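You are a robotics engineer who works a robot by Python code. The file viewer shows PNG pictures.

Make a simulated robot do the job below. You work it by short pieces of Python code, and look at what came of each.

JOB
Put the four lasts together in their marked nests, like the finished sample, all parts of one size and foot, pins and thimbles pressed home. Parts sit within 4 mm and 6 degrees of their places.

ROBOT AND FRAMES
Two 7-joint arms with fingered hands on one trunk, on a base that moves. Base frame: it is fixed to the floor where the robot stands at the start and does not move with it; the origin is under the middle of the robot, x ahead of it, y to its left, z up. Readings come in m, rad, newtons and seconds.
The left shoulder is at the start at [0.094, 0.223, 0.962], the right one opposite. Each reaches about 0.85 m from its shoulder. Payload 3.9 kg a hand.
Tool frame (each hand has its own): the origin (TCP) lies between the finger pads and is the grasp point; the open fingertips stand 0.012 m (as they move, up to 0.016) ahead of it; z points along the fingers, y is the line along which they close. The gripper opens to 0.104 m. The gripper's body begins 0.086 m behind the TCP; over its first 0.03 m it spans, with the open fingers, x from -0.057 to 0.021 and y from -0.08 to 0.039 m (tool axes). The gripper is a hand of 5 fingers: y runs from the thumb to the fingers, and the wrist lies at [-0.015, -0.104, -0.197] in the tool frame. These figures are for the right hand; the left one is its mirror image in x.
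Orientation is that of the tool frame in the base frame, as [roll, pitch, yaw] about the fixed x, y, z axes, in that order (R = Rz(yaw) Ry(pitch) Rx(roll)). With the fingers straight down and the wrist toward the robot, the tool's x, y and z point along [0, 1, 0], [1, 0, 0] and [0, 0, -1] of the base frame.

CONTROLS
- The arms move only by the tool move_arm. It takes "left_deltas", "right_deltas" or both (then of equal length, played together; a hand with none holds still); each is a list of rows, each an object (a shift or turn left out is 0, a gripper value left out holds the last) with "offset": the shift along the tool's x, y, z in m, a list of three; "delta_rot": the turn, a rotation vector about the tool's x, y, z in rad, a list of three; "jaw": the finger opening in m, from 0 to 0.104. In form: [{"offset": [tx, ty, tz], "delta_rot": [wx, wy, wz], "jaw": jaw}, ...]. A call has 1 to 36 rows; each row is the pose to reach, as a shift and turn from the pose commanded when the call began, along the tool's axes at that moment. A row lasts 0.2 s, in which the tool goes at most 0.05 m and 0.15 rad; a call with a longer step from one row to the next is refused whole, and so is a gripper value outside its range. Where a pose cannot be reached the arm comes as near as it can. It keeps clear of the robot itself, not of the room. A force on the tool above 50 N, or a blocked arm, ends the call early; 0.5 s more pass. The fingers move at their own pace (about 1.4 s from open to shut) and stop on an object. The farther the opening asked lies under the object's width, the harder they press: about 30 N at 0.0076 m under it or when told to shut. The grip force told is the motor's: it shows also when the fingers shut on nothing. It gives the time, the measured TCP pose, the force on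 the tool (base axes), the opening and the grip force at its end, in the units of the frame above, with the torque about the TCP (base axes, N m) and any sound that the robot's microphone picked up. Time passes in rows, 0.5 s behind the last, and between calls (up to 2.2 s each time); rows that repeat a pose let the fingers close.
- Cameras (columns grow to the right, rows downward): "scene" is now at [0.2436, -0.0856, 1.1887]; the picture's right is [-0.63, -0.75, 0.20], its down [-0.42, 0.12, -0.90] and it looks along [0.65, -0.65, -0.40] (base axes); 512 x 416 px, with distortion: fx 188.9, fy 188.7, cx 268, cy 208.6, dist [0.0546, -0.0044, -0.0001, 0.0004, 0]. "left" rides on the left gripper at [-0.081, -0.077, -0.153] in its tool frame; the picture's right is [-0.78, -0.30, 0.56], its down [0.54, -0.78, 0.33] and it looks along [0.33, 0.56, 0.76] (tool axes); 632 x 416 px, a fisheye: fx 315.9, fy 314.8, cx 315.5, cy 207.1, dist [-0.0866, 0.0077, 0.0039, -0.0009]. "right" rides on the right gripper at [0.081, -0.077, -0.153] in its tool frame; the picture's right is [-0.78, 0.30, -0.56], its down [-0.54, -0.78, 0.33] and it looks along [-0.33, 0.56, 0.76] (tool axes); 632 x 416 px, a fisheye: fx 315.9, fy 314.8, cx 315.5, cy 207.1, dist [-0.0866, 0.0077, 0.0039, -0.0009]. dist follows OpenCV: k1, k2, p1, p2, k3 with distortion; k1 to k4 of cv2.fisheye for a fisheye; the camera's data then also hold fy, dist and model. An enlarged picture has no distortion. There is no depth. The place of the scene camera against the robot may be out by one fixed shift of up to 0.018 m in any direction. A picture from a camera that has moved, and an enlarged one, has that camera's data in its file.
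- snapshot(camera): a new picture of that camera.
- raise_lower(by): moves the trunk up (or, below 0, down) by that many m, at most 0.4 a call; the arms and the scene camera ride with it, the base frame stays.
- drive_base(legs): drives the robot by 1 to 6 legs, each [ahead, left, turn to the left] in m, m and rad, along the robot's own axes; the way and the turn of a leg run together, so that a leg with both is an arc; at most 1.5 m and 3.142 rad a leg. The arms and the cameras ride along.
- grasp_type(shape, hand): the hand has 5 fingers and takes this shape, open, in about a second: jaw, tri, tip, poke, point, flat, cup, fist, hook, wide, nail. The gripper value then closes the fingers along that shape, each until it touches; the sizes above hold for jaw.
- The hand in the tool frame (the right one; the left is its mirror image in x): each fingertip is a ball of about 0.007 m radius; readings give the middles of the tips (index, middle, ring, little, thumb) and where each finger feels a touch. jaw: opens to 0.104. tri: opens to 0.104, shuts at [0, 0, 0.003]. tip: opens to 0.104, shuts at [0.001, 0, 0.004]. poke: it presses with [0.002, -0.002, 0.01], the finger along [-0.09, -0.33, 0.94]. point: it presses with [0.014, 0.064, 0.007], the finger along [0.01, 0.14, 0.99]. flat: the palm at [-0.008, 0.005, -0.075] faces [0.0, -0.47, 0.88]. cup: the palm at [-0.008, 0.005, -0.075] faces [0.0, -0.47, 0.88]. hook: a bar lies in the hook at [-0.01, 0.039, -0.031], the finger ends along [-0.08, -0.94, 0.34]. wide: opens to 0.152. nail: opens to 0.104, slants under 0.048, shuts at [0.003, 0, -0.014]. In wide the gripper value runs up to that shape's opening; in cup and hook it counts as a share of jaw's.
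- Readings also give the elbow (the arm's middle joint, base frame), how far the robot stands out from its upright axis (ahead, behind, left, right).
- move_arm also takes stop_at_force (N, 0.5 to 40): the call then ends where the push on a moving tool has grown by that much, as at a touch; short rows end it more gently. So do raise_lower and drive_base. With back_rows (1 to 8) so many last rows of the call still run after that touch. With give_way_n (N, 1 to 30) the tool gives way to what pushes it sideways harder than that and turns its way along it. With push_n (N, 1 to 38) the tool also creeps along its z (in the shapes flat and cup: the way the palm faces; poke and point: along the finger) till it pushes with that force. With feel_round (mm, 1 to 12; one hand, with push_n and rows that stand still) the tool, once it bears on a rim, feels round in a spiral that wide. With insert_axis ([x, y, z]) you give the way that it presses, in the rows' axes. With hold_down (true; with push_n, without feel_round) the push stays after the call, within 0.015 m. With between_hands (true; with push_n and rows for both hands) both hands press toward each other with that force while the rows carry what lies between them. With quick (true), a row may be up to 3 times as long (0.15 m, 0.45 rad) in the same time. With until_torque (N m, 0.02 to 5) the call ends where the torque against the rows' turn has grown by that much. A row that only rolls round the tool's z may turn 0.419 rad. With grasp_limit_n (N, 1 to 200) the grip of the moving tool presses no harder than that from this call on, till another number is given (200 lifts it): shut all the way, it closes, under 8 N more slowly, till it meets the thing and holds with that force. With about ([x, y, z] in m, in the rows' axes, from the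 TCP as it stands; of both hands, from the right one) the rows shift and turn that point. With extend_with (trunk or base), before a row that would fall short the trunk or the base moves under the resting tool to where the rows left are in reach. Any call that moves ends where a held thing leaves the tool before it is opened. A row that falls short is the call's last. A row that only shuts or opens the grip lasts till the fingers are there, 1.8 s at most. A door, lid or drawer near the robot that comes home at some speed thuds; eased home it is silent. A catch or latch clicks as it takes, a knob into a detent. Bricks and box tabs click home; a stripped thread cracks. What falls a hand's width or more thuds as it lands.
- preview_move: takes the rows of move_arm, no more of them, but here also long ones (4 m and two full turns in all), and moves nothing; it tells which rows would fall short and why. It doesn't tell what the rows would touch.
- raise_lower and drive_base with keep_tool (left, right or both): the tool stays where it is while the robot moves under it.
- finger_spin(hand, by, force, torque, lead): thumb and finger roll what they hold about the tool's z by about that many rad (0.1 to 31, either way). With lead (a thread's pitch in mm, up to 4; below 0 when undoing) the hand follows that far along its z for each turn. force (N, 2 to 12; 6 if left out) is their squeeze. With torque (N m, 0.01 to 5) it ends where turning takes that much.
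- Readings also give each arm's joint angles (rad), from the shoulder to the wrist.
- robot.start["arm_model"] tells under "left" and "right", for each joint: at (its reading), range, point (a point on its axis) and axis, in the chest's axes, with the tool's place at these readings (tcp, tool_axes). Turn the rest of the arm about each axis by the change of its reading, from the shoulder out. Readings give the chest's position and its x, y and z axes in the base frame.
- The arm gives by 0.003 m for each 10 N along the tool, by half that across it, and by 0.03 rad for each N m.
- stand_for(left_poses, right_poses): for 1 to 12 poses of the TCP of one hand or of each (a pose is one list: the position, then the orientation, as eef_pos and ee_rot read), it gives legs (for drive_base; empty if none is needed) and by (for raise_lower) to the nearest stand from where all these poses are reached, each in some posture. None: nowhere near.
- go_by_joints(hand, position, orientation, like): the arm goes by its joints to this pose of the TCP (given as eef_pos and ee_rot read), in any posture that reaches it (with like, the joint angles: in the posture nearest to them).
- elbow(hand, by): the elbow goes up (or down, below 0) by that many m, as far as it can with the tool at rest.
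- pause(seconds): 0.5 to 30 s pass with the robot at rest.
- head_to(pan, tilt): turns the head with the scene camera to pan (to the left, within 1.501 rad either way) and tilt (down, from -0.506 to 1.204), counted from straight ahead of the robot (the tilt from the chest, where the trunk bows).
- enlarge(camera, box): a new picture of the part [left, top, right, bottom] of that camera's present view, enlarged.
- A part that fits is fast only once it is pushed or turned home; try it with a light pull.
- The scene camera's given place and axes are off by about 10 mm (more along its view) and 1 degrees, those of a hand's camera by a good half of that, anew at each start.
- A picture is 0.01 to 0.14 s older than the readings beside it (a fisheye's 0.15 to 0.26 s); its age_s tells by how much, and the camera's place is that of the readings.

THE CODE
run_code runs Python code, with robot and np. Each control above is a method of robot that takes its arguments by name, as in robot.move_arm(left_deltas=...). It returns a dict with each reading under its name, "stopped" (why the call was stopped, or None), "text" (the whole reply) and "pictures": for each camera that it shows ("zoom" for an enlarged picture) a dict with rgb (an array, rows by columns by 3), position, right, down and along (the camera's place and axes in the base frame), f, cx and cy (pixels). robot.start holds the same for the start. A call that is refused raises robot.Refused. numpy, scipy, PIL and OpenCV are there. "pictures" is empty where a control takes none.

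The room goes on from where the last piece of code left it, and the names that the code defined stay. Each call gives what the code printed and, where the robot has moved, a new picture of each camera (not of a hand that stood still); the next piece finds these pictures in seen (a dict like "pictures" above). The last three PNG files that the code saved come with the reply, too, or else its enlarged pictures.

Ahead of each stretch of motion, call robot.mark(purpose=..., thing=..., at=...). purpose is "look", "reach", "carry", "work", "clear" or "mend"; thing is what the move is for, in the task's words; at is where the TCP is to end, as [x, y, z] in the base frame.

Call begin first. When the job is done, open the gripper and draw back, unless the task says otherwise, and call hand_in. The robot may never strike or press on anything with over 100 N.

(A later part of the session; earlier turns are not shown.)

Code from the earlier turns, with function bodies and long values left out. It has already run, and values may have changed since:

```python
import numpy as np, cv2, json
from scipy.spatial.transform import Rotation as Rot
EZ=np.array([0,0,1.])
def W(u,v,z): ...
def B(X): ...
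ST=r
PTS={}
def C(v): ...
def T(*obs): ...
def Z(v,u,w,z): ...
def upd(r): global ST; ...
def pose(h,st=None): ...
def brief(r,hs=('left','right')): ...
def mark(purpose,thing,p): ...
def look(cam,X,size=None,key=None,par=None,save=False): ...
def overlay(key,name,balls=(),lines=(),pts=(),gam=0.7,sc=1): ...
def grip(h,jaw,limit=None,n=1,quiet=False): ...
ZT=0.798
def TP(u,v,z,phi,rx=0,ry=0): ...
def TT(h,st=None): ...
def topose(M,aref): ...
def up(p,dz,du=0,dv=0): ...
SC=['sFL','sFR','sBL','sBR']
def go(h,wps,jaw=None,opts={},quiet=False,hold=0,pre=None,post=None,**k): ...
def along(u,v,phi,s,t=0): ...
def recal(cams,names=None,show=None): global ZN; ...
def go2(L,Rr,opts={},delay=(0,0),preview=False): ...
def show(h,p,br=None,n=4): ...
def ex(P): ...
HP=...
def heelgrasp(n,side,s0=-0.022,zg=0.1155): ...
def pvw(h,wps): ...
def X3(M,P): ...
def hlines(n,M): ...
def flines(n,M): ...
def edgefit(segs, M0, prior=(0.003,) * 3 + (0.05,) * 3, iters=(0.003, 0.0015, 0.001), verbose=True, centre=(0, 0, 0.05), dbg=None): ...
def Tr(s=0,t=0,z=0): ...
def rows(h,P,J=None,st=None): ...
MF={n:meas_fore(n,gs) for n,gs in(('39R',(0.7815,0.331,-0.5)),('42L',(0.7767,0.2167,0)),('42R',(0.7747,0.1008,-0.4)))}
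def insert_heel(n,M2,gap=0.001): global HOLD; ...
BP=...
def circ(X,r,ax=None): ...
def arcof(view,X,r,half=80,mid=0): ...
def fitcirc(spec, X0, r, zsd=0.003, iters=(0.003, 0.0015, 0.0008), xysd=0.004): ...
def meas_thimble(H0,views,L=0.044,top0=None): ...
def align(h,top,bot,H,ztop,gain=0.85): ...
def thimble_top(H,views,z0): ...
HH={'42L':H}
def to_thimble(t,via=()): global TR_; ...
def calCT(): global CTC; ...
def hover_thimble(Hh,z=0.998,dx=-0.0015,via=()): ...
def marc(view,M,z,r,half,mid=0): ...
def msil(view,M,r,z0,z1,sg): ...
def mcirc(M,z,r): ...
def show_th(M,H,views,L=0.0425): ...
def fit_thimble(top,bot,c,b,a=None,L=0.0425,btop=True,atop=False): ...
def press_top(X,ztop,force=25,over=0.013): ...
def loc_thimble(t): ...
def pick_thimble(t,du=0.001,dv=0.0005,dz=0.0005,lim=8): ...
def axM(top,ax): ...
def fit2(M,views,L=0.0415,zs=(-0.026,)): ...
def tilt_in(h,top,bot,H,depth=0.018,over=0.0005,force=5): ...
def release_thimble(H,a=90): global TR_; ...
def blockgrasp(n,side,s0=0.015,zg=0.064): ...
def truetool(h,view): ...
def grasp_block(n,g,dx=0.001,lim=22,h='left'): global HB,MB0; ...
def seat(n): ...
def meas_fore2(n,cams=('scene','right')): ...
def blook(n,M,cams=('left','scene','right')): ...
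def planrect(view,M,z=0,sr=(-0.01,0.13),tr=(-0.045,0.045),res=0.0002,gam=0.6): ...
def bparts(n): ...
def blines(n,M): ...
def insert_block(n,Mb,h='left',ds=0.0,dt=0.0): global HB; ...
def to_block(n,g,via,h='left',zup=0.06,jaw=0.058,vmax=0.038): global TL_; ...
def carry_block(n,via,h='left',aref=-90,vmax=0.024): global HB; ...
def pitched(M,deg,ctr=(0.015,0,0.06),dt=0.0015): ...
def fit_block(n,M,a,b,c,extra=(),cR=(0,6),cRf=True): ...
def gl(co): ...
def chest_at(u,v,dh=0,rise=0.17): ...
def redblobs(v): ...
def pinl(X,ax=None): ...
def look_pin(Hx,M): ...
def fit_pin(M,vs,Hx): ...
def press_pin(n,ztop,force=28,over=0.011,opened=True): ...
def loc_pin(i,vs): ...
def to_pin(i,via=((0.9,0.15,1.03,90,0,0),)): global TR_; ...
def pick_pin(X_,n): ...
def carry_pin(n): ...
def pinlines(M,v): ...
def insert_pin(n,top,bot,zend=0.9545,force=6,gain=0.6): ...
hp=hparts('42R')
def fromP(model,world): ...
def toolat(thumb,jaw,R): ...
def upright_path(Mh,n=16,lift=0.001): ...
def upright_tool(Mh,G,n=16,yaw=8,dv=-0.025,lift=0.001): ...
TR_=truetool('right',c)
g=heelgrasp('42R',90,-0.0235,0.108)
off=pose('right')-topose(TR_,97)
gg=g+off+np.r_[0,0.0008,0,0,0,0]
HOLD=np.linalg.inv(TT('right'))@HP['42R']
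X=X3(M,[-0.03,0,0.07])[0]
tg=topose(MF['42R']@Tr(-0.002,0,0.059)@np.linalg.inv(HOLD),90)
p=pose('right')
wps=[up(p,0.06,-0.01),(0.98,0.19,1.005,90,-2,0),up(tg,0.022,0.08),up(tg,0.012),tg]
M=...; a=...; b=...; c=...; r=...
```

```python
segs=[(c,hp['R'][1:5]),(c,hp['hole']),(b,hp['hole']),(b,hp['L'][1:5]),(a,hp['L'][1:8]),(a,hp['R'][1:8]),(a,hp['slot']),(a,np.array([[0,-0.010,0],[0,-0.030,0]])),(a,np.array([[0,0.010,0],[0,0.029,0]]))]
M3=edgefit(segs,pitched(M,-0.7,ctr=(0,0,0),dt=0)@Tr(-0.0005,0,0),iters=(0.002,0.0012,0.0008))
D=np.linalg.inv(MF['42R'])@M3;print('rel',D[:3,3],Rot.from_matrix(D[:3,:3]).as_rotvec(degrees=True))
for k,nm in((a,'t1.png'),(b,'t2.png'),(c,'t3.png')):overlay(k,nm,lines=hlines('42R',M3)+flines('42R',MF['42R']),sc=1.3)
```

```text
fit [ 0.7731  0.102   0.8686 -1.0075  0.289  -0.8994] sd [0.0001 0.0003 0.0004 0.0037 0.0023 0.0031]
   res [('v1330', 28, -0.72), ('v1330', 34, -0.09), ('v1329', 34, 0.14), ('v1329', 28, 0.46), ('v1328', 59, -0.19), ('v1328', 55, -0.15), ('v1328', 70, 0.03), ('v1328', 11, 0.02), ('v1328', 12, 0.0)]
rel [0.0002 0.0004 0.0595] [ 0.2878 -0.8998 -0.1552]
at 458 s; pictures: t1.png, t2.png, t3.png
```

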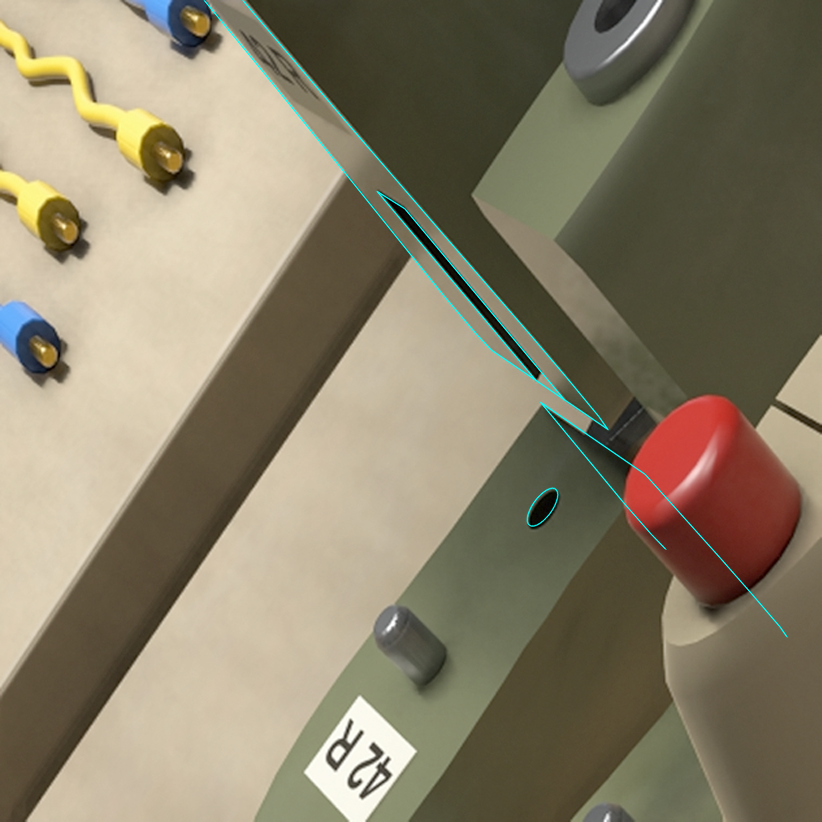

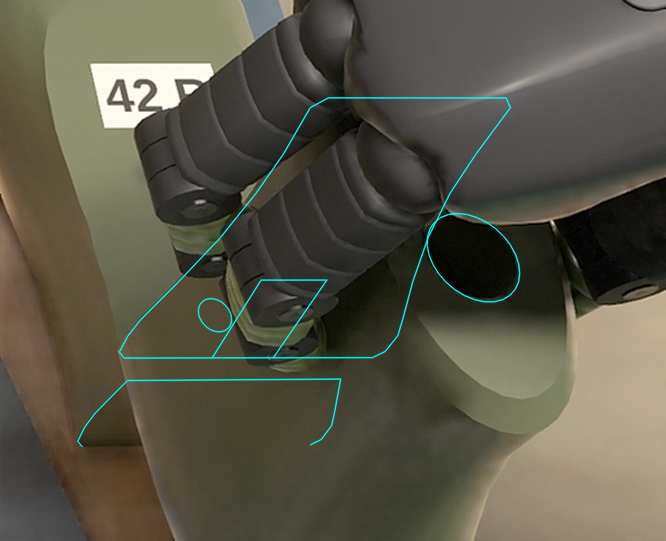

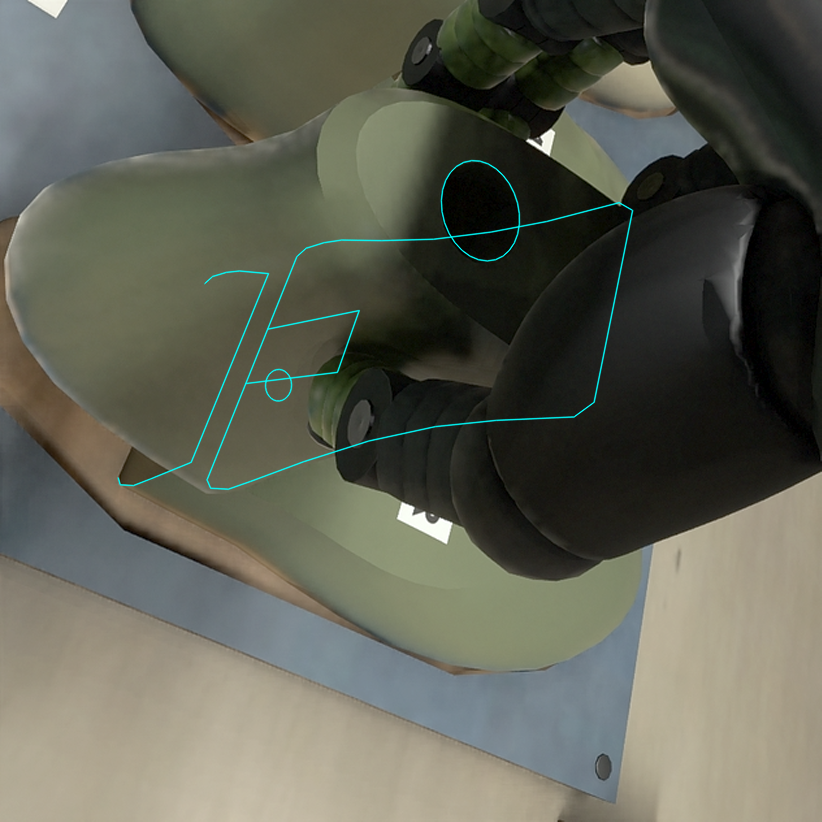

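```python
r=insert_heel('42R',M3@Tr(0,-0.0003,0),gap=0.0005)
```

```text
[ 0.001   0.0004 -0.0592  0.1646  0.9015  0.2825]
t 462.6 stopped: stopped in row 18 (right hand): the force on the tool changed by as much as was asked; the commanded pose now lies on the row's line, as far along as the tool got
  right [ 0.7479  0.1036  0.9172 89.4105 -1.2032  0.0913] F [ 0.4  0.2 -1.9] T [ 0.06  0.01 -0.02] w 0.0334 gf 29.9 q [1.065, 1.159, -1.023, 2.318, 1.716, -1.152, -0.536] el [ 0.6  -0.25  1.07]
  > right_touch: [[0.0064, 0.0216, 0.0034], [-0.0089, 0.0229, 0.0053], -, -, [-0.0001, -0.023, 0.0035]]
  > right joints allow a turn about the tool's z of: [0.524, -3.142]
  > stopped in row 18 (right hand): the force on the tool changed by as much as was asked; the commanded pose now lies on the row's line, as far along as the tool got
  err [-0.0028 -0.0001  0.0047 -0.1646  0.2444 -0.2146] 18 rows
[ 0.7692  0.1019  0.8097 -1.0092  0.2128  0.246 ]
at 463 s; pictures: scene, right, t1.png
```

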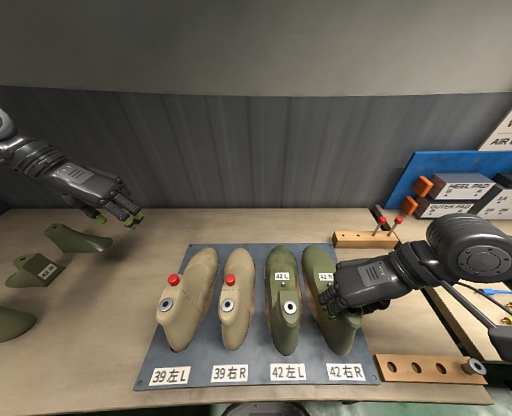

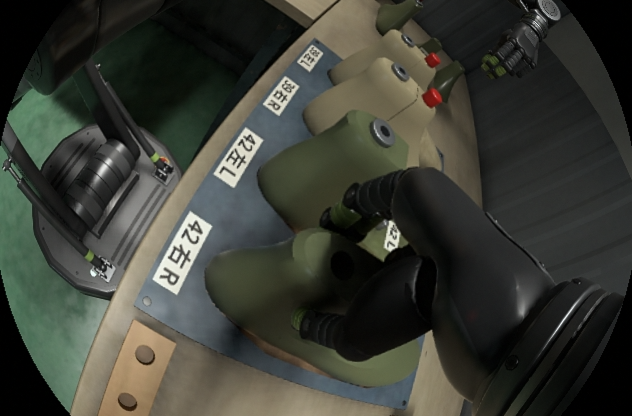

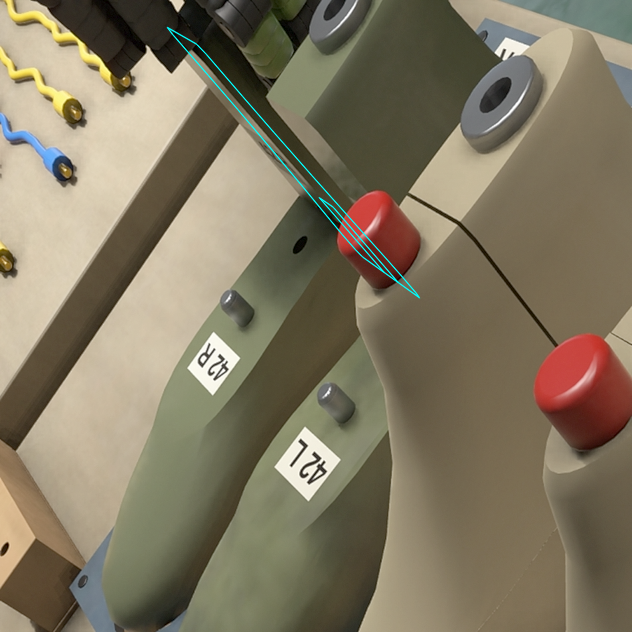

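```python
for n,phi in(('42L',-86.5),('42R',85.4)):
    hb=B(PTS['b'+n]);ts=0.0007*(1 if n[2]=='R' else -1);BP[n]=TP(*along(hb[0],hb[1],phi,-0.0163,-ts),ZT+0.0005,phi)
vv=[look('scene',W(0.96,0.84,0.85),size=110),'s1b']
gL=blockgrasp('42L',90,s0=0.016);print(gL)
p=pose('right');X_=B(PTS['t4'])
Rs=dict(wps=[up(p,0.07),(X_[0]+0.02,X_[1]+0.08,0.985,90,0,0),(X_[0],X_[1],0.93,90,0,0),(X_[0],X_[1],0.876,90,0,0)],jaw=0.034,jaw_span=(0.4,0.85),rad=0.025,vmax=0.03,ramp=3)
Ls=dict(wps=[(0.97,0.75,0.99,-45,2,0),up(gL,0.09),up(gL,0.04)],jaw=0.06,vmax=0.03,ramp=3)
go2(Ls,Rs,preview=True);pvw('left',Ls['wps']+[gL]);pvw('right',Rs['wps']+[(X_[0],X_[1],0.846,90,0,0)])
for i,v in enumerate(vv):overlay(v,'t%d.png'%(i+1),lines=blines('42L',BP['42L'])+blines('42R',BP['42R']),sc=1.5)
```

```text
[1.0125 0.8664 0.8633 3.5    0.     0.    ]
19 every row is in reach
left fingertips at the last pose, as now bent (base frame): [[1.344, -0.182, 0.899], [1.357, -0.169, 0.899], [1.337, -0.128, 0.959], [1.343, -0.119, 0.965], [1.298, -0.125, 0.9]]
right fingertips at the last pose, as now bent (base frame): [[0.378, -0.568, 0.872], [0.39, -0.579, 0.872], [0.378, -0.612, 0.942], [0.385, -0.622, 0.947], [0.345, -0.61, 0.873]]
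every row is in reach
every row is in reach
at 463 s; pictures: scene, t1.png, t2.png
```

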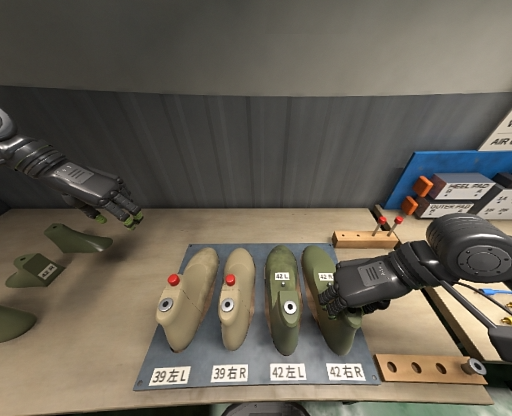

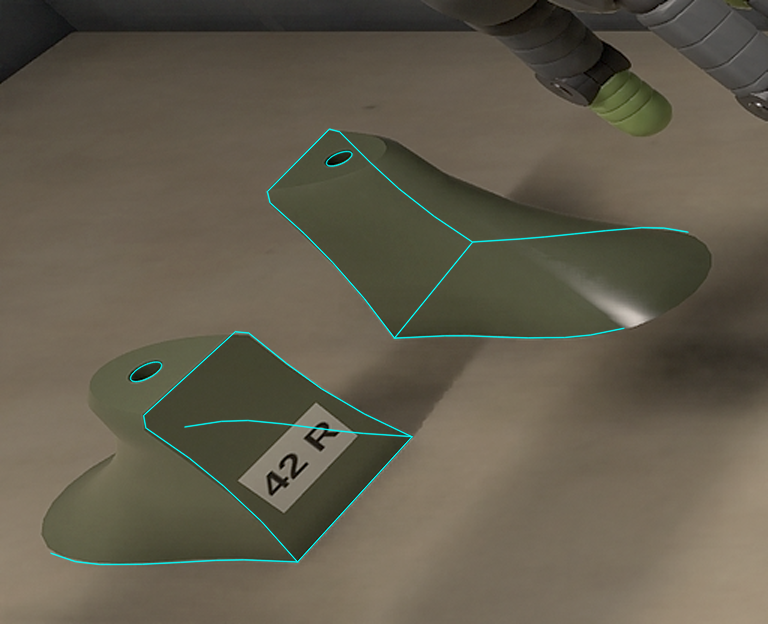

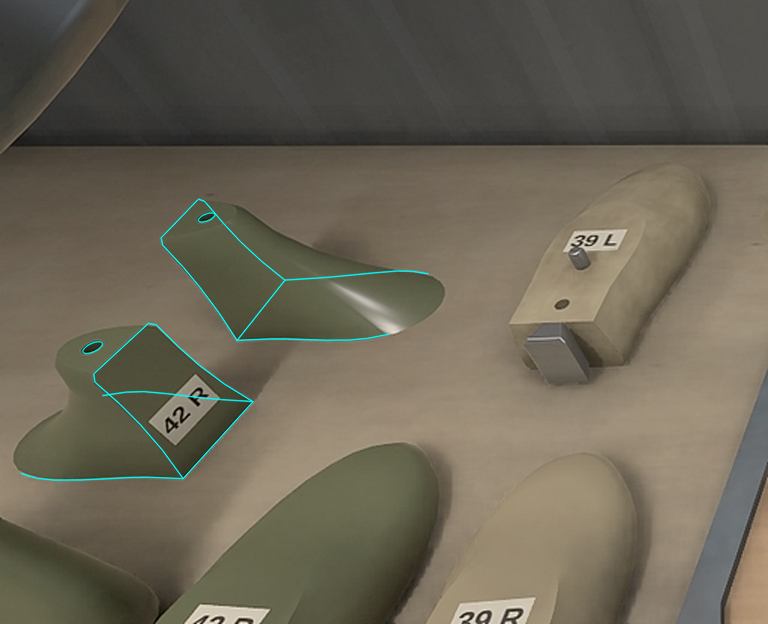

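```python
mark('clear','heel 42R',up(p,0.07));grip('right',0.064,quiet=True)
p=pose('right');Rs['wps'][0]=up(p,0.07)
mark('reach','thimble',(X_[0],X_[1],0.848))
go2(Ls,Rs)
recal(['left','scene','right'],names=SC+['t4','b42L','b42R'])
look('right',PTS['t4']+[0,0,0.005],size=120,key='k_t4');TR_=truetool('right','k_t4');print(topose(TR_,90),loc_thimble('t4'),B(PTS['t4']))
a=look('left',W(*gL[:3])+0.01*EZ,size=200);TL_=truetool('left',a);print(topose(TL_,3),gL)
overlay(a,'t1.png',lines=blines('42L',BP['42L']),balls=X3(TL_,np.array(ST['left_fingertips'])[[0,1,4]]))
b=look('scene',W(0.742,0.102,0.944),size=50);HH['42R']=fitcirc([(b,179,0)],W(0.7413,0.1024,0.9436),0.0083,zsd=0.00003,iters=(0.003,0.0015,0.0008));print(B(HH['42R']));overlay(b,'t2.png',lines=[circ(HH['42R'],0.0083)])
```

```text
t 469.2 stopped: None
  left [ 1.0139  0.8645  0.9017  3.3523 -0.2865 -0.0913] F [-0.8 -0.1  0.5] T [ 0.04 -0.01 -0.04] w 0.0592 gf 0.1 q [1.196, 1.157, -0.963, 0.944, 1.461, -0.995, -0.237] el [0.62 0.78 1.09]
  right [ 0.6803 -0.1352  0.8745 89.7543 -0.3438 -0.034 ] F [-0.8 -0.7  0.5] T [-0.01  0.01 -0.03] w 0.0327 gf 0.0 q [0.929, 1.847, -1.244, 2.039, 2.283, -1.122, -1.669] el [ 0.42 -0.28  1.19]
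  > left joints allow a turn about the tool's z of: [0.524, -1.92]
  > right joints allow a turn about the tool's z of: [1.396, -2.269]
  err left [ 0.0014 -0.0019 -0.0016 -0.1477 -0.2865 -0.0913]
  err right [ 0.0009  0.0012 -0.0015 -0.2457 -0.3438 -0.034 ]
GOAL {'39L': array([0.7829, 0.4471]), '39R': array([0.7814, 0.3312]), '42L': array([0.7757, 0.2179]), '42R': array([0.7746, 0.1021])} PHI -0.54 dz 0.0012 scale 0.9983420800235715
18 obs; shots [array([ 0.2,  1.5,  0.1,  1.6, -0.3,  1. ]), array([0.1, 0.1, 0.2, 0.1, 0.1, 0.1]), array([-0.3,  0.9, -0.3, -0.1,  1.9,  0.5])]
[ 0.6798 -0.1353  0.8482]
[ 0.6788 -0.1354  0.8757 89.8185 -0.4355 -0.0766] [ 0.6798 -0.1353  0.8482] [ 0.6795 -0.1363  0.8479]
[ 1.012   0.8668  0.9024  3.5408 -0.1364 -0.0875] [1.0125 0.8664 0.8633 3.5    0.     0.    ]
[0.7417 0.1027 0.9436]
at 469 s; pictures: scene, right, left, t3.png, t1.png, t2.png
```

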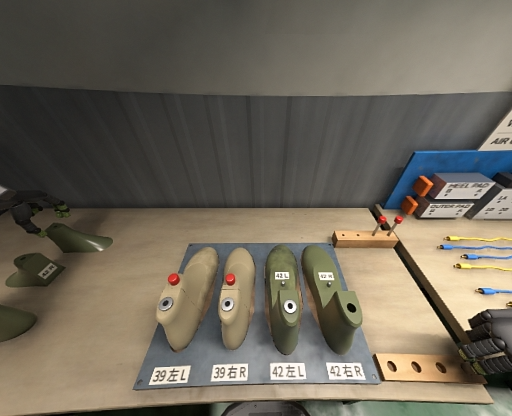

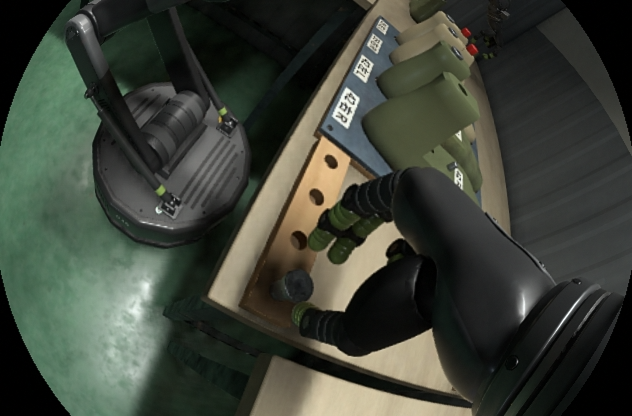

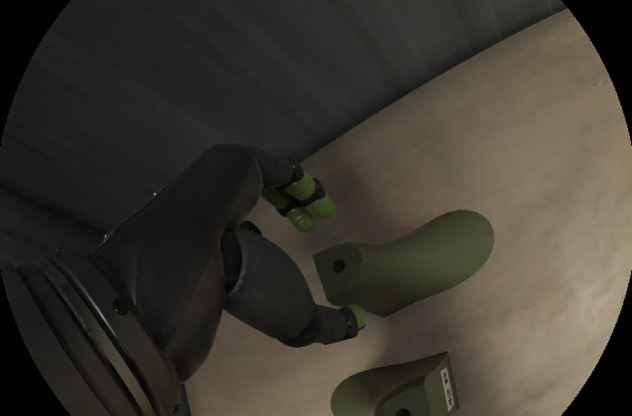

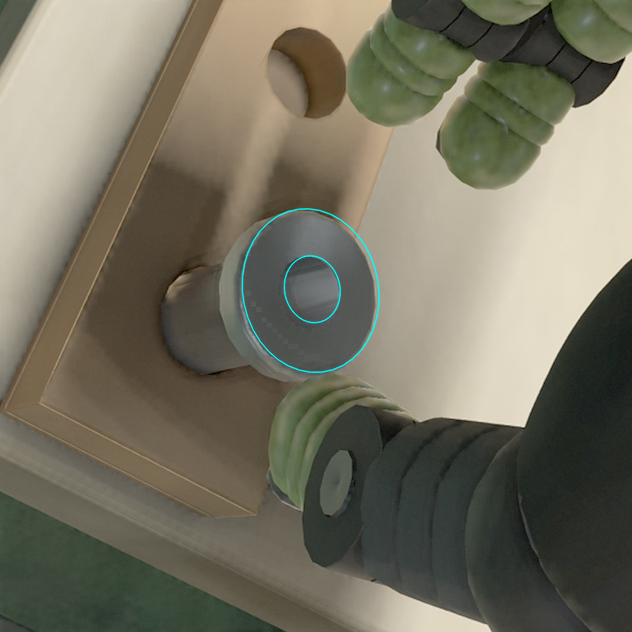

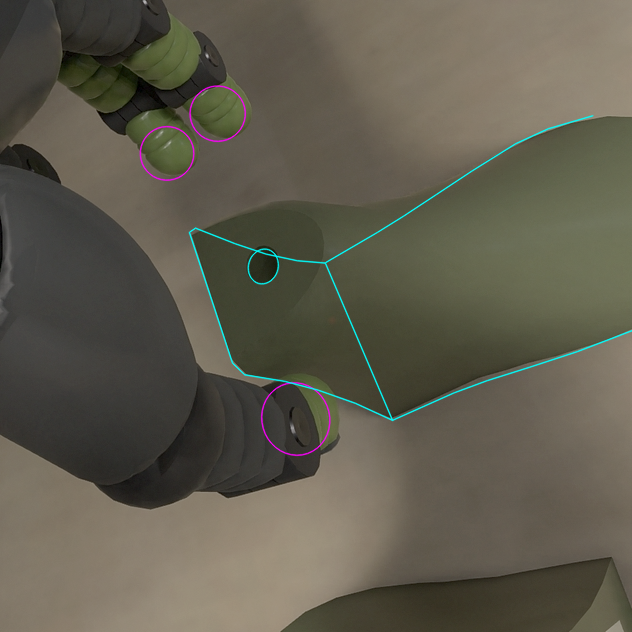

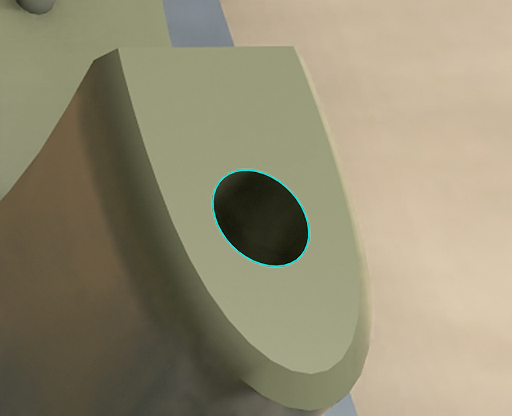

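```python
r=pick_thimble('t4',du=0.0003,dv=0.0005,dz=-0.0008,lim=14)
ok=0.012<r['right_grip_width']<0.026
if ok:
    p=pose('right');Hh=B(HH['42R']);mark('carry','thimble for last 42R',Hh+[0,0,0.012])
    go('right',[up(p,0.022)],vmax=0.005,soft=False,ramp=3)
c=look('right',X3(TT('right'),[0,0,0.015])[0],size=110);overlay(c,'t1.png',gam=0.55)
```

```text
[ 0.6798 -0.1353  0.8482]
move [ 0.0012  0.0006 -0.0283]
t 472.0 stopped: None
  right [ 0.6813 -0.137   0.8498 90.27   -0.3438 -0.034 ] F [-0.8  0.2 -0.2] T [0.02 0.02 0.01] w 0.0136 gf 10.2 q [0.899, 1.805, -1.292, 2.011, 2.258, -1.066, -1.707] el [ 0.43 -0.28  1.18]
  > left_mean force: [-0.2, -0.03, -0.15]
  > right_mean force: [-0.11, 0.11, 0.12]
  > right_touch: [[0.0071, 0.0098, 0.0045], [-0.0069, 0.01, 0.0045], -, -, [-0.0001, -0.0109, 0.004]]
  > right joints allow a turn about the tool's z of: [1.571, -2.269]
  tips [[0.0093, 0.0149, 0.0047], [-0.0084, 0.015, 0.0038], [-0.025, -0.007, -0.0571], [-0.0356, -0.0085, -0.0632], [-0.0012, -0.017, 0.003]]
t 473.7 stopped: None
  right [ 0.6821 -0.1354  0.8691 90.27   -0.3438 -0.034 ] F [-0.2  0.8 -0.2] T [-0.01 -0.01  0.03] w 0.013 gf 10.3 q [0.918, 1.831, -1.25, 2.028, 2.274, -1.115, -1.677] el [ 0.42 -0.28  1.19]
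  > right_touch: [[0.0057, 0.007, -0.0011], [-0.0086, 0.0099, -0.0004], -, -, [-0.0001, -0.0086, -0.0021]]
  > right joints allow a turn about the tool's z of: [1.396, -2.269]
  err [ 0.0008  0.0016 -0.0027  0.      0.      0.    ] 7 rows
at 474 s; pictures: scene, right, t3.png, t1.png
```

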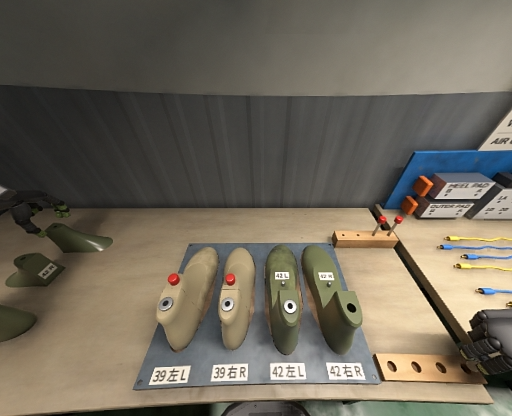

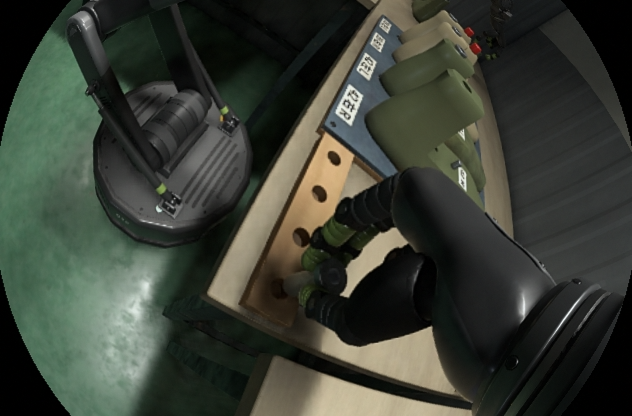

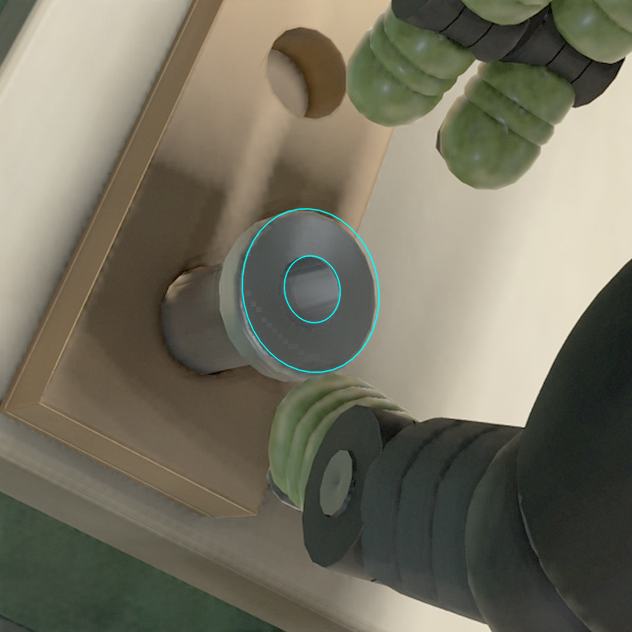

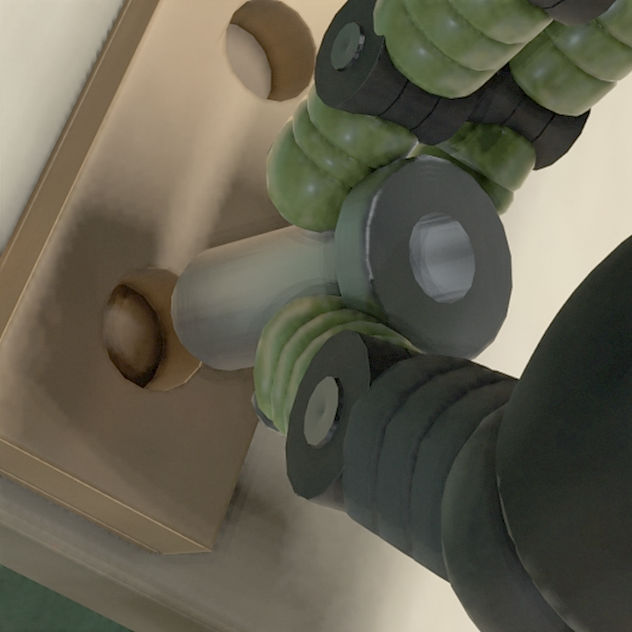

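```python
p=pose('right');Hx=HH['42R']
r=go('right',[(p[0]+0.01,p[1]+0.02,0.95,90,0,0),(0.725,0.03,1.003,90,0,0),(Hh[0]-0.002,Hh[1]-0.015,1.0,90,0,0),(Hh[0]-0.002,Hh[1],0.992,90,0,0)],vmax=0.021,ramp=6,hold=1,rad=0.03)
print(np.array(ST['right_fingertips'])[[0,1,4]])
recal(['scene','right'],names=SC)
X=X3(TT('right'),[0,0,0.018])[0];c,b=look('right',X,size=130),look('scene',X,size=60)
for k,nm in((c,'t1.png'),(b,'t2.png')):overlay(k,nm,gam=0.55,lines=[circ(Hx,0.0083),circ(X3(TT('right'),[-0.002,0,-0.009])[0],0.0047)])
```

```text
t 479.3 stopped: None
  right [ 0.7401  0.103   0.9925 89.7543  0.0573  0.034 ] F [-0.4  0.5 -0.5] T [ 0.01  0.   -0.01] w 0.0075 gf 12.5 q [1.222, 1.134, -0.908, 2.316, 1.913, -1.309, -0.436] el [ 0.61 -0.25  1.09]
  > right_touch: [[0.0032, 0.0037, 0.0005], [-0.0085, 0.0095, 0.004], -, -, [-0.0021, -0.007, 0.0014]]
  > right joints allow a turn about the tool's z of: [0.524, -3.142]
  err [ 0.0004  0.0003  0.0005 -0.2457  0.0573  0.034 ] 22 rows
[[ 0.0078  0.006   0.0034]
 [-0.0088  0.0128  0.0039]
 [-0.0007 -0.011   0.0027]]
GOAL {'39L': array([0.7829, 0.4472]), '39R': array([0.7814, 0.3312]), '42L': array([0.7757, 0.2179]), '42R': array([0.7746, 0.1021])} PHI -0.54 dz 0.0012 scale 0.998346127663321
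23 obs; shots [array([ 0. , -0.1,  0.2,  0.1, -0.1,  0.1]), array([ 0.1, -0. , -0.7,  1.3,  1.1, -0.3])]
at 479 s; pictures: scene, right, t1.png, t2.png
```

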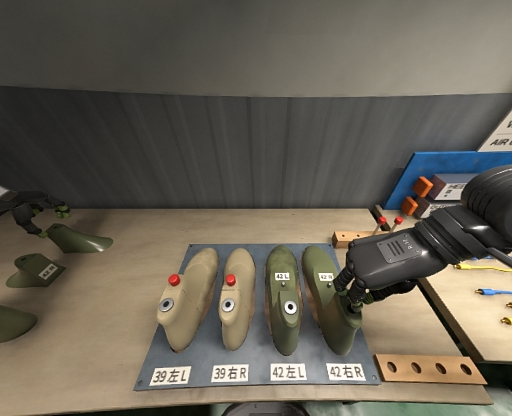

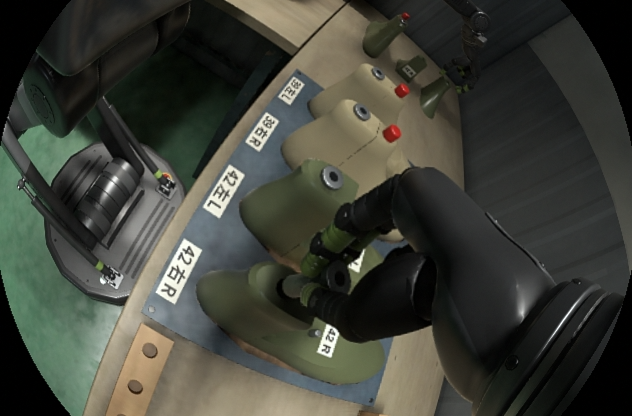

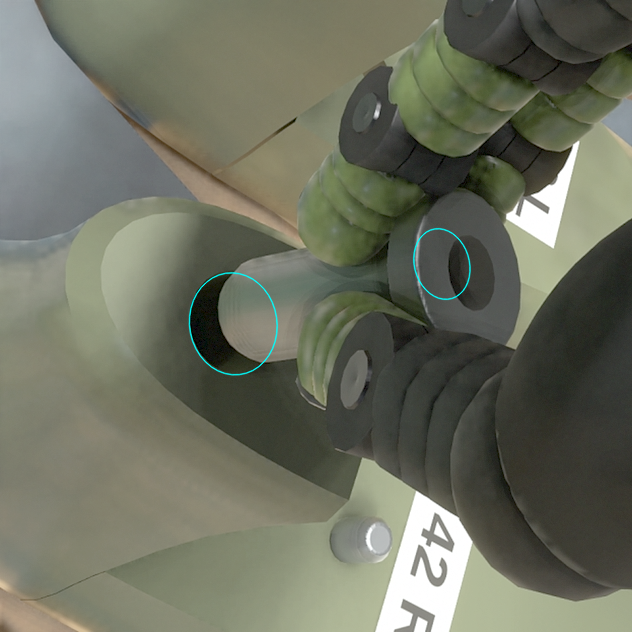

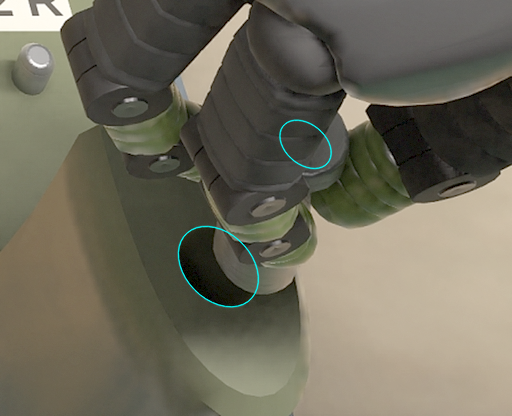

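```python
bot,e=T((c,264,308),(b,255,252));print(bot,e)
cc=C(c);best=min([(abs(np.linalg.norm(Z(c,471,272,z)-bot)-0.0425),z) for z in np.arange(0.99,1.01,0.0002)]);top=Z(c,471,272,best[1]);print(top)
def fit_th2(top,bot,c,b,L=0.0425):
    M=axM(top,top-bot)
    for it in range(2):
        segs=[(c,marc(c,M,0,0.0047,179)),(c,marc(c,M,-L,0.008,75)),(c,marc(c,M,-0.0003,0.0113,50)),(c,marc(c,M,-0.0008,0.0118,60,150)),(b,marc(b,M,-L,0.008,70))]+[(c,msil(c,M,0.008,-0.032,-L,s)) for s in(1,-1)]
        M=edgefit(segs,M,prior=(0.002,0.002,0.002,0.06,0.06,1e-4),iters=(0.0015,0.001,0.0007) if it==0 else(0.0007,),centre=(0,0,-0.02),verbose=it==1)
    return M
Mt=fit_th2(W(*top),W(*bot),c,b);Hx=fitcirc([(c,60,0),(b,70,0)],Hx,0.0083,zsd=0.0002,xysd=0.001,iters=(0.001,0.0007))
top,bot=Mt[:3,3],X3(Mt,[0,0,-0.044])[0];print(B(top),B(bot),B(Hx),B(Mt[:3,2]));show_th(Mt,Hx,[c,b])
```

```text
[0.7382 0.1012 0.9602] [0.2 0.2]
[0.7467 0.104  1.0018]
fit [ 0.7476  0.1048  1.0002 47.7535  5.9659 12.6206] sd [0.0005 0.0002 0.0005 0.007  0.0096 0.0001]
   res [('v1367', 19, -0.32), ('v1367', 13, 0.03), ('v1367', 12, -0.03), ('v1367', 16, -0.35), ('v1368', 12, -0.46), ('v1367', 6, 0.01), ('v1367', 6, 0.07)]
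[0.7476 0.1048 1.0002] [0.7378 0.1008 0.9575] [0.7417 0.1029 0.9437] [0.223  0.091  0.9706]
at 479 s; pictures: t1.png, t2.png
```

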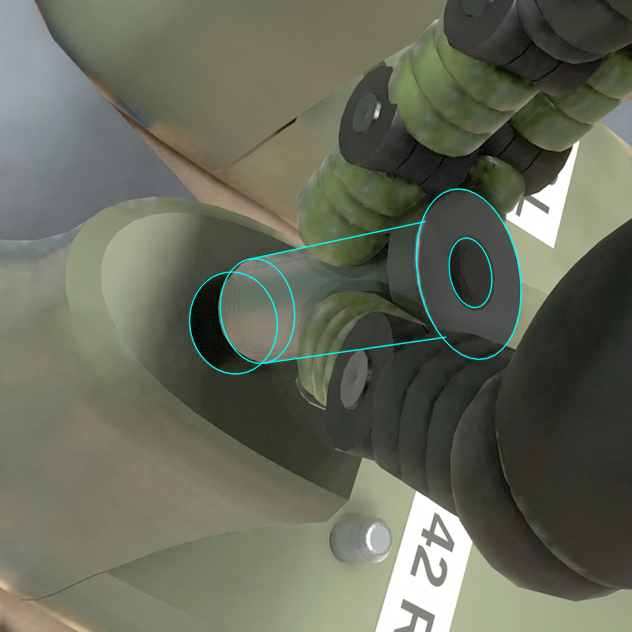

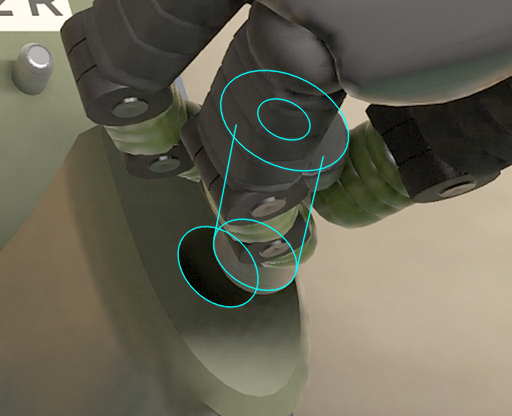

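```python
tg=align('right',top,bot,Hx,Hx[2]+0.0437+0.004,gain=0.55);tg2=align('right',top,bot,Hx,0.968,gain=1.0);print(tg,tg2)
HT=np.linalg.inv(TT('right'))@Mt
if pvw('right',[tg,tg2]):
    go('right',[tg],vmax=0.005,wmax=0.05,hold=1,opts={'grasp_limit_n':9});print(np.array(ST['right_fingertips'])[[0,1,4]])
    recal(['scene','right'],names=SC)
    Mt=TT('right')@HT;X=X3(Mt,[0,0,-0.03])[0];c,b=look('right',X,size=130),look('scene',X,size=60);show_th(Mt,Hx,[c,b])
```

```text
[ 0.7396  0.1034  0.9827 89.5788 -6.9561 -2.8776] [  0.7361   0.1019   0.9587  89.1614 -12.6815  -5.3214]
every row is in reach
t 480.9 stopped: None
  right [ 0.7391  0.1022  0.9818 89.5824 -6.8182 -2.6696] F [ 0.2  0.4 -0.1] T [0.01 0.02 0.01] w 0.008 gf 8.9 q [1.141, 1.23, -0.883, 2.403, 1.841, -1.164, -0.515] el [ 0.58 -0.26  1.09]
  > right_touch: [[0.0031, 0.0034, 0.0009], [-0.0072, 0.0086, 0.0026], -, -, [-0.0029, -0.0073, 0.001]]
  > right joints allow a turn about the tool's z of: [0.175, -3.316]
  err [-0.0006 -0.0012 -0.0009  0.0037  0.1379  0.2081] 8 rows
[[ 0.0078  0.006   0.0034]
 [-0.0078  0.0135  0.0048]
 [-0.0009 -0.0119  0.0029]]
GOAL {'39L': array([0.7829, 0.4472]), '39R': array([0.7814, 0.3312]), '42L': array([0.7757, 0.2179]), '42R': array([0.7746, 0.1021])} PHI -0.54 dz 0.0012 scale 0.9983632705714603
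23 obs; shots [array([ 0.1, -0.1,  0.1,  0.1, -0.1,  0.1]), array([ 0.7, -0.7, -0.6,  0.7,  0.7, -0.3])]
at 481 s; pictures: scene, right, t1.png, t2.png
```

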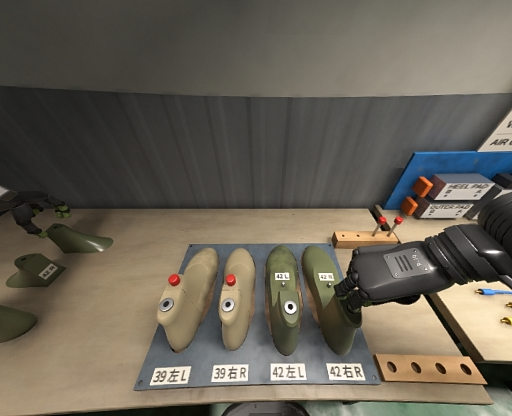

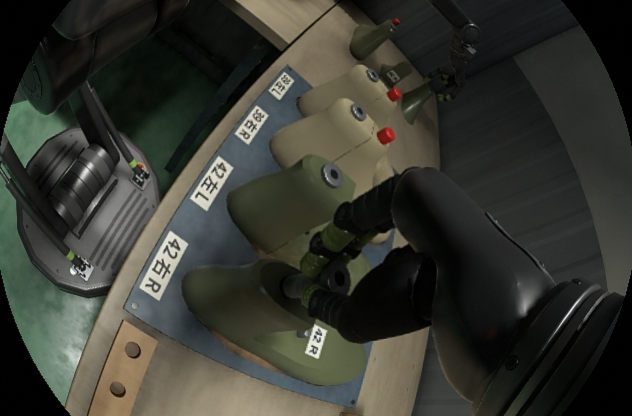

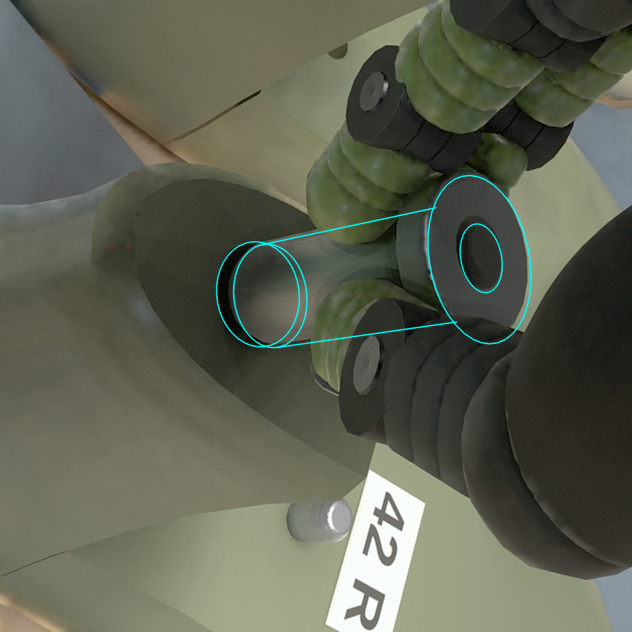

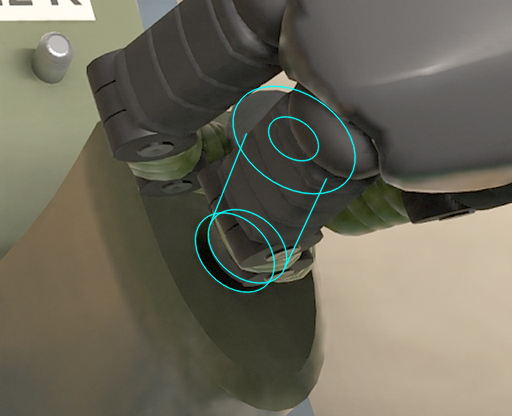

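```python
M=Mt;L=0.0425
segs=[(c,marc(c,M,0,0.0047,179)),(c,marc(c,M,-L,0.008,75)),(c,marc(c,M,-0.0003,0.0113,50)),(b,marc(b,M,-L,0.008,25,-40))]+[(c,msil(c,M,0.008,-0.034,-L,s)) for s in(1,-1)]
Mt=edgefit(segs,M,prior=(0.0007,0.0007,0.0004,0.02,0.02,1e-4),iters=(0.001,0.0007),centre=(0,0,-0.02))
top,bot=Mt[:3,3],X3(Mt,[0,0,-0.044])[0];print(B(top),B(bot-Hx),B(Mt[:3,2]))
def drop_in(h,top,bot,H,depth=0.018,force=5):
    p=pose(h);h0=bot[2]-H[2];A=lambda g_,dz:align(h,top,bot,H,top[2]-dz,gain=g_)
    P=[A(0.1,0),A(0.2,h0-0.002),A(0.3,h0),A(0.45,h0+0.002),A(0.7,h0+0.004),A(0.95,h0+0.007)]+[A(1,h0+z) for z in np.linspace(0.007,depth,int(np.ceil((depth-0.007)/0.004))+1)[1:]]
    r=upd(robot.move_arm(**{h+'_deltas':rows(h,P)},stop_at_force=force));brief(r,(h,));print('sank',p[2]-pose(h)[2]-h0);return r
mark('work','thimble into heel 42R',up(pose('right'),-0.022))
if np.linalg.norm((bot-Hx)[:2])<0.002:
    r=drop_in('right',top,bot,Hx)
    c=look('right',Hx+0.015*EZ,size=130);overlay(c,'t1.png',gam=0.55)
```

```text
fit [ 0.7449  0.1041  0.9905 47.2075  2.1517  6.1106] sd [0.0002 0.0001 0.0002 0.0071 0.0081 0.0001]
   res [('v1381', 19, -0.31), ('v1381', 13, 0.03), ('v1381', 12, -0.0), ('v1382', 4, -0.0), ('v1381', 5, -0.05), ('v1381', 5, 0.07)]
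[0.7449 0.1041 0.9905] [-0.0012 -0.0011  0.0031] [0.0998 0.0526 0.9936]
t 483.2 stopped: None
  right [  0.7362   0.1005   0.96    89.1814 -12.2613  -5.6489] F [0.7 0.3 0.1] T [ 0.01  0.01 -0.01] w 0.0094 gf 9.1 q [1.023, 1.337, -0.894, 2.47, 1.765, -0.983, -0.62] el [ 0.55 -0.28  1.1 ]
  > right_touch: [[0.0028, 0.0054, 0.0027], [-0.0065, 0.0093, 0.0032], -, -, [-0.0014, -0.0069, 0.0011]]
  > right joints allow a turn about the tool's z of: [0.0, -3.316]
sank 0.018732164848068056
at 483 s; pictures: scene, right, t1.png
```

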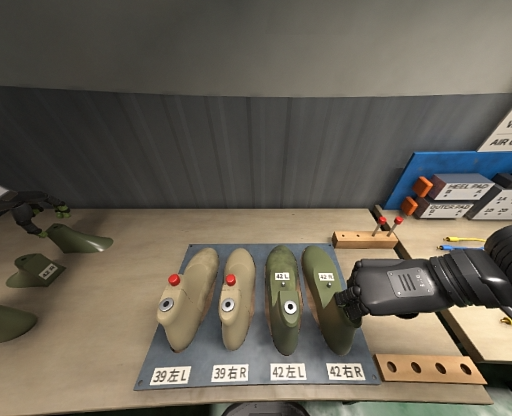

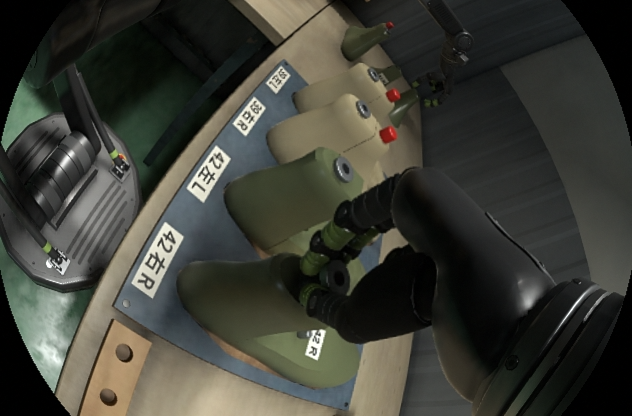

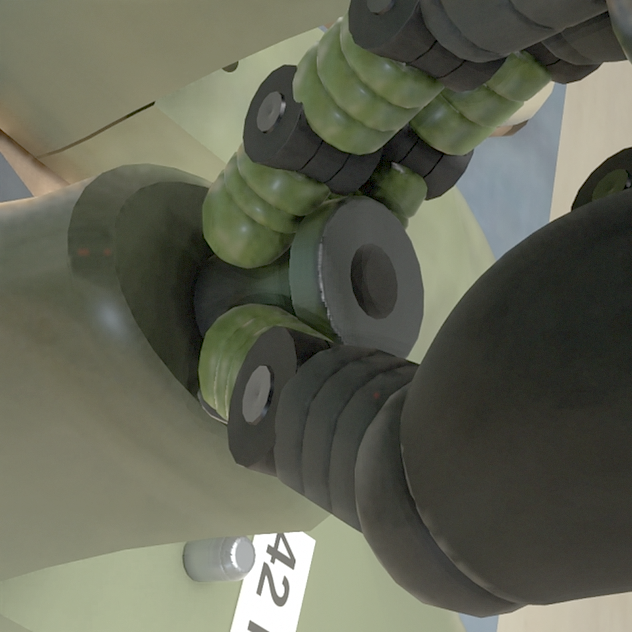

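```python
import inspect
print(pose('right'),B(Hx))
t_=release_thimble(Hx)
```

```text
[  0.7362   0.1005   0.96    89.1814 -12.2613  -5.6489] [0.7417 0.1029 0.9437]
t 486.7 stopped: None
  right [ 0.7427  0.1028  0.9731 90.0408 -0.2292 -0.435 ] F [ 0.6 -0.2 -0.4] T [ 0.01 -0.01  0.01] w 0.0368 gf 0.0 q [1.155, 1.143, -0.911, 2.318, 1.866, -1.272, -0.476] el [ 0.61 -0.25  1.08]
  > right joints allow a turn about the tool's z of: [0.524, -3.142]
GOAL {'39L': array([0.7829, 0.4471]), '39R': array([0.7814, 0.3312]), '42L': array([0.7757, 0.2179]), '42R': array([0.7746, 0.1021])} PHI -0.54 dz 0.0012 scale 0.9983866220769068
13 obs; shots [array([ 0. , -0. ,  0.1,  0.1, -0.1,  0.1]), array([ 0.3,  0.5,  1.2, -1. , -5.1,  1.8]), array([0., 0., 0., 0., 0., 0.])]
true tool [ 0.7424  0.1036  0.9745 90.171  -0.3923 -0.5617]
thimble top [0.7416 0.1029 0.9506]
at 487 s; pictures: scene, right, t1.png, t2.png
```

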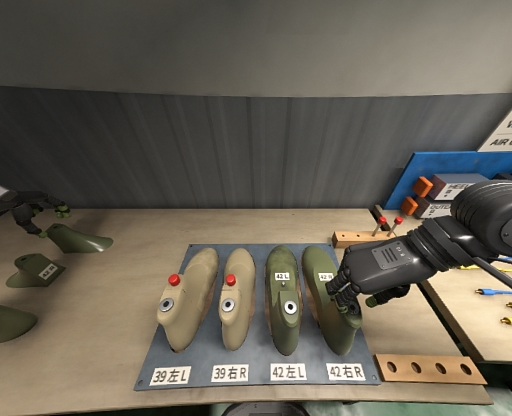

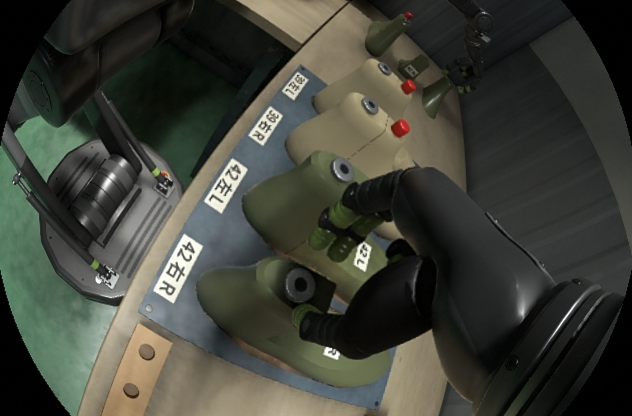

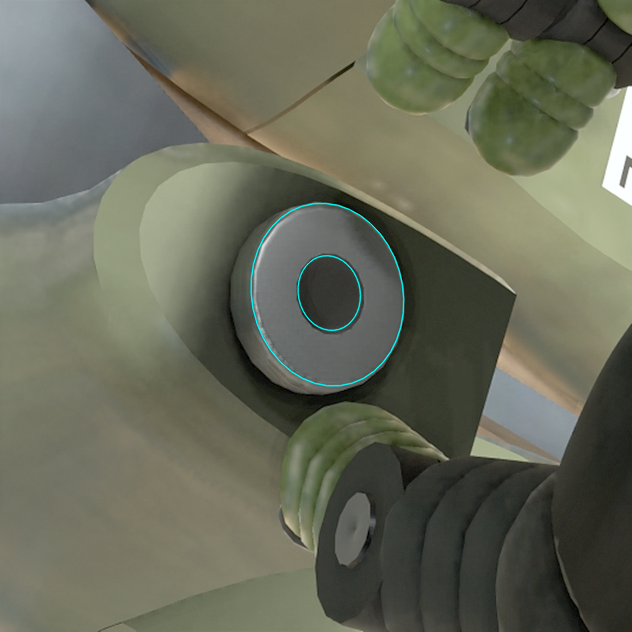

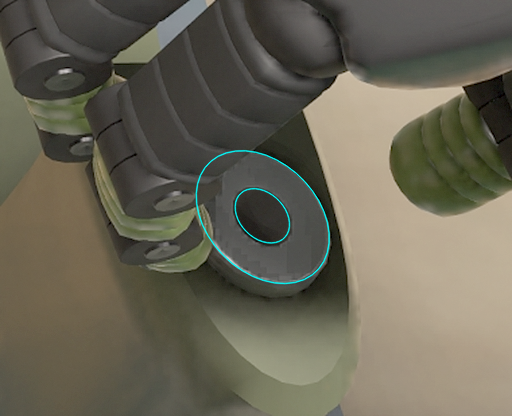

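```python
r=press_top(t_,t_[2])
```

```text
t 491.2 stopped: stopped in row 12 (right hand): the force on the tool changed by as much as was asked; the commanded pose now lies on the row's line, as far along as the tool got
  right [ 0.743   0.1023  0.9622 89.9262 -0.1146 -0.7215] F [-1.6 -1.7  2.9] T [-0.03  0.03  0.03] w 0.0 gf 19.5 q [1.121, 1.152, -0.918, 2.32, 1.843, -1.248, -0.499] el [ 0.6  -0.25  1.08]
  > right joints allow a turn about the tool's z of: [0.524, -3.142]
  > heard: snap
  > stopped in row 12 (right hand): the force on the tool changed by as much as was asked; the commanded pose now lies on the row's line, as far along as the tool got
at 491 s; pictures: scene, right
```

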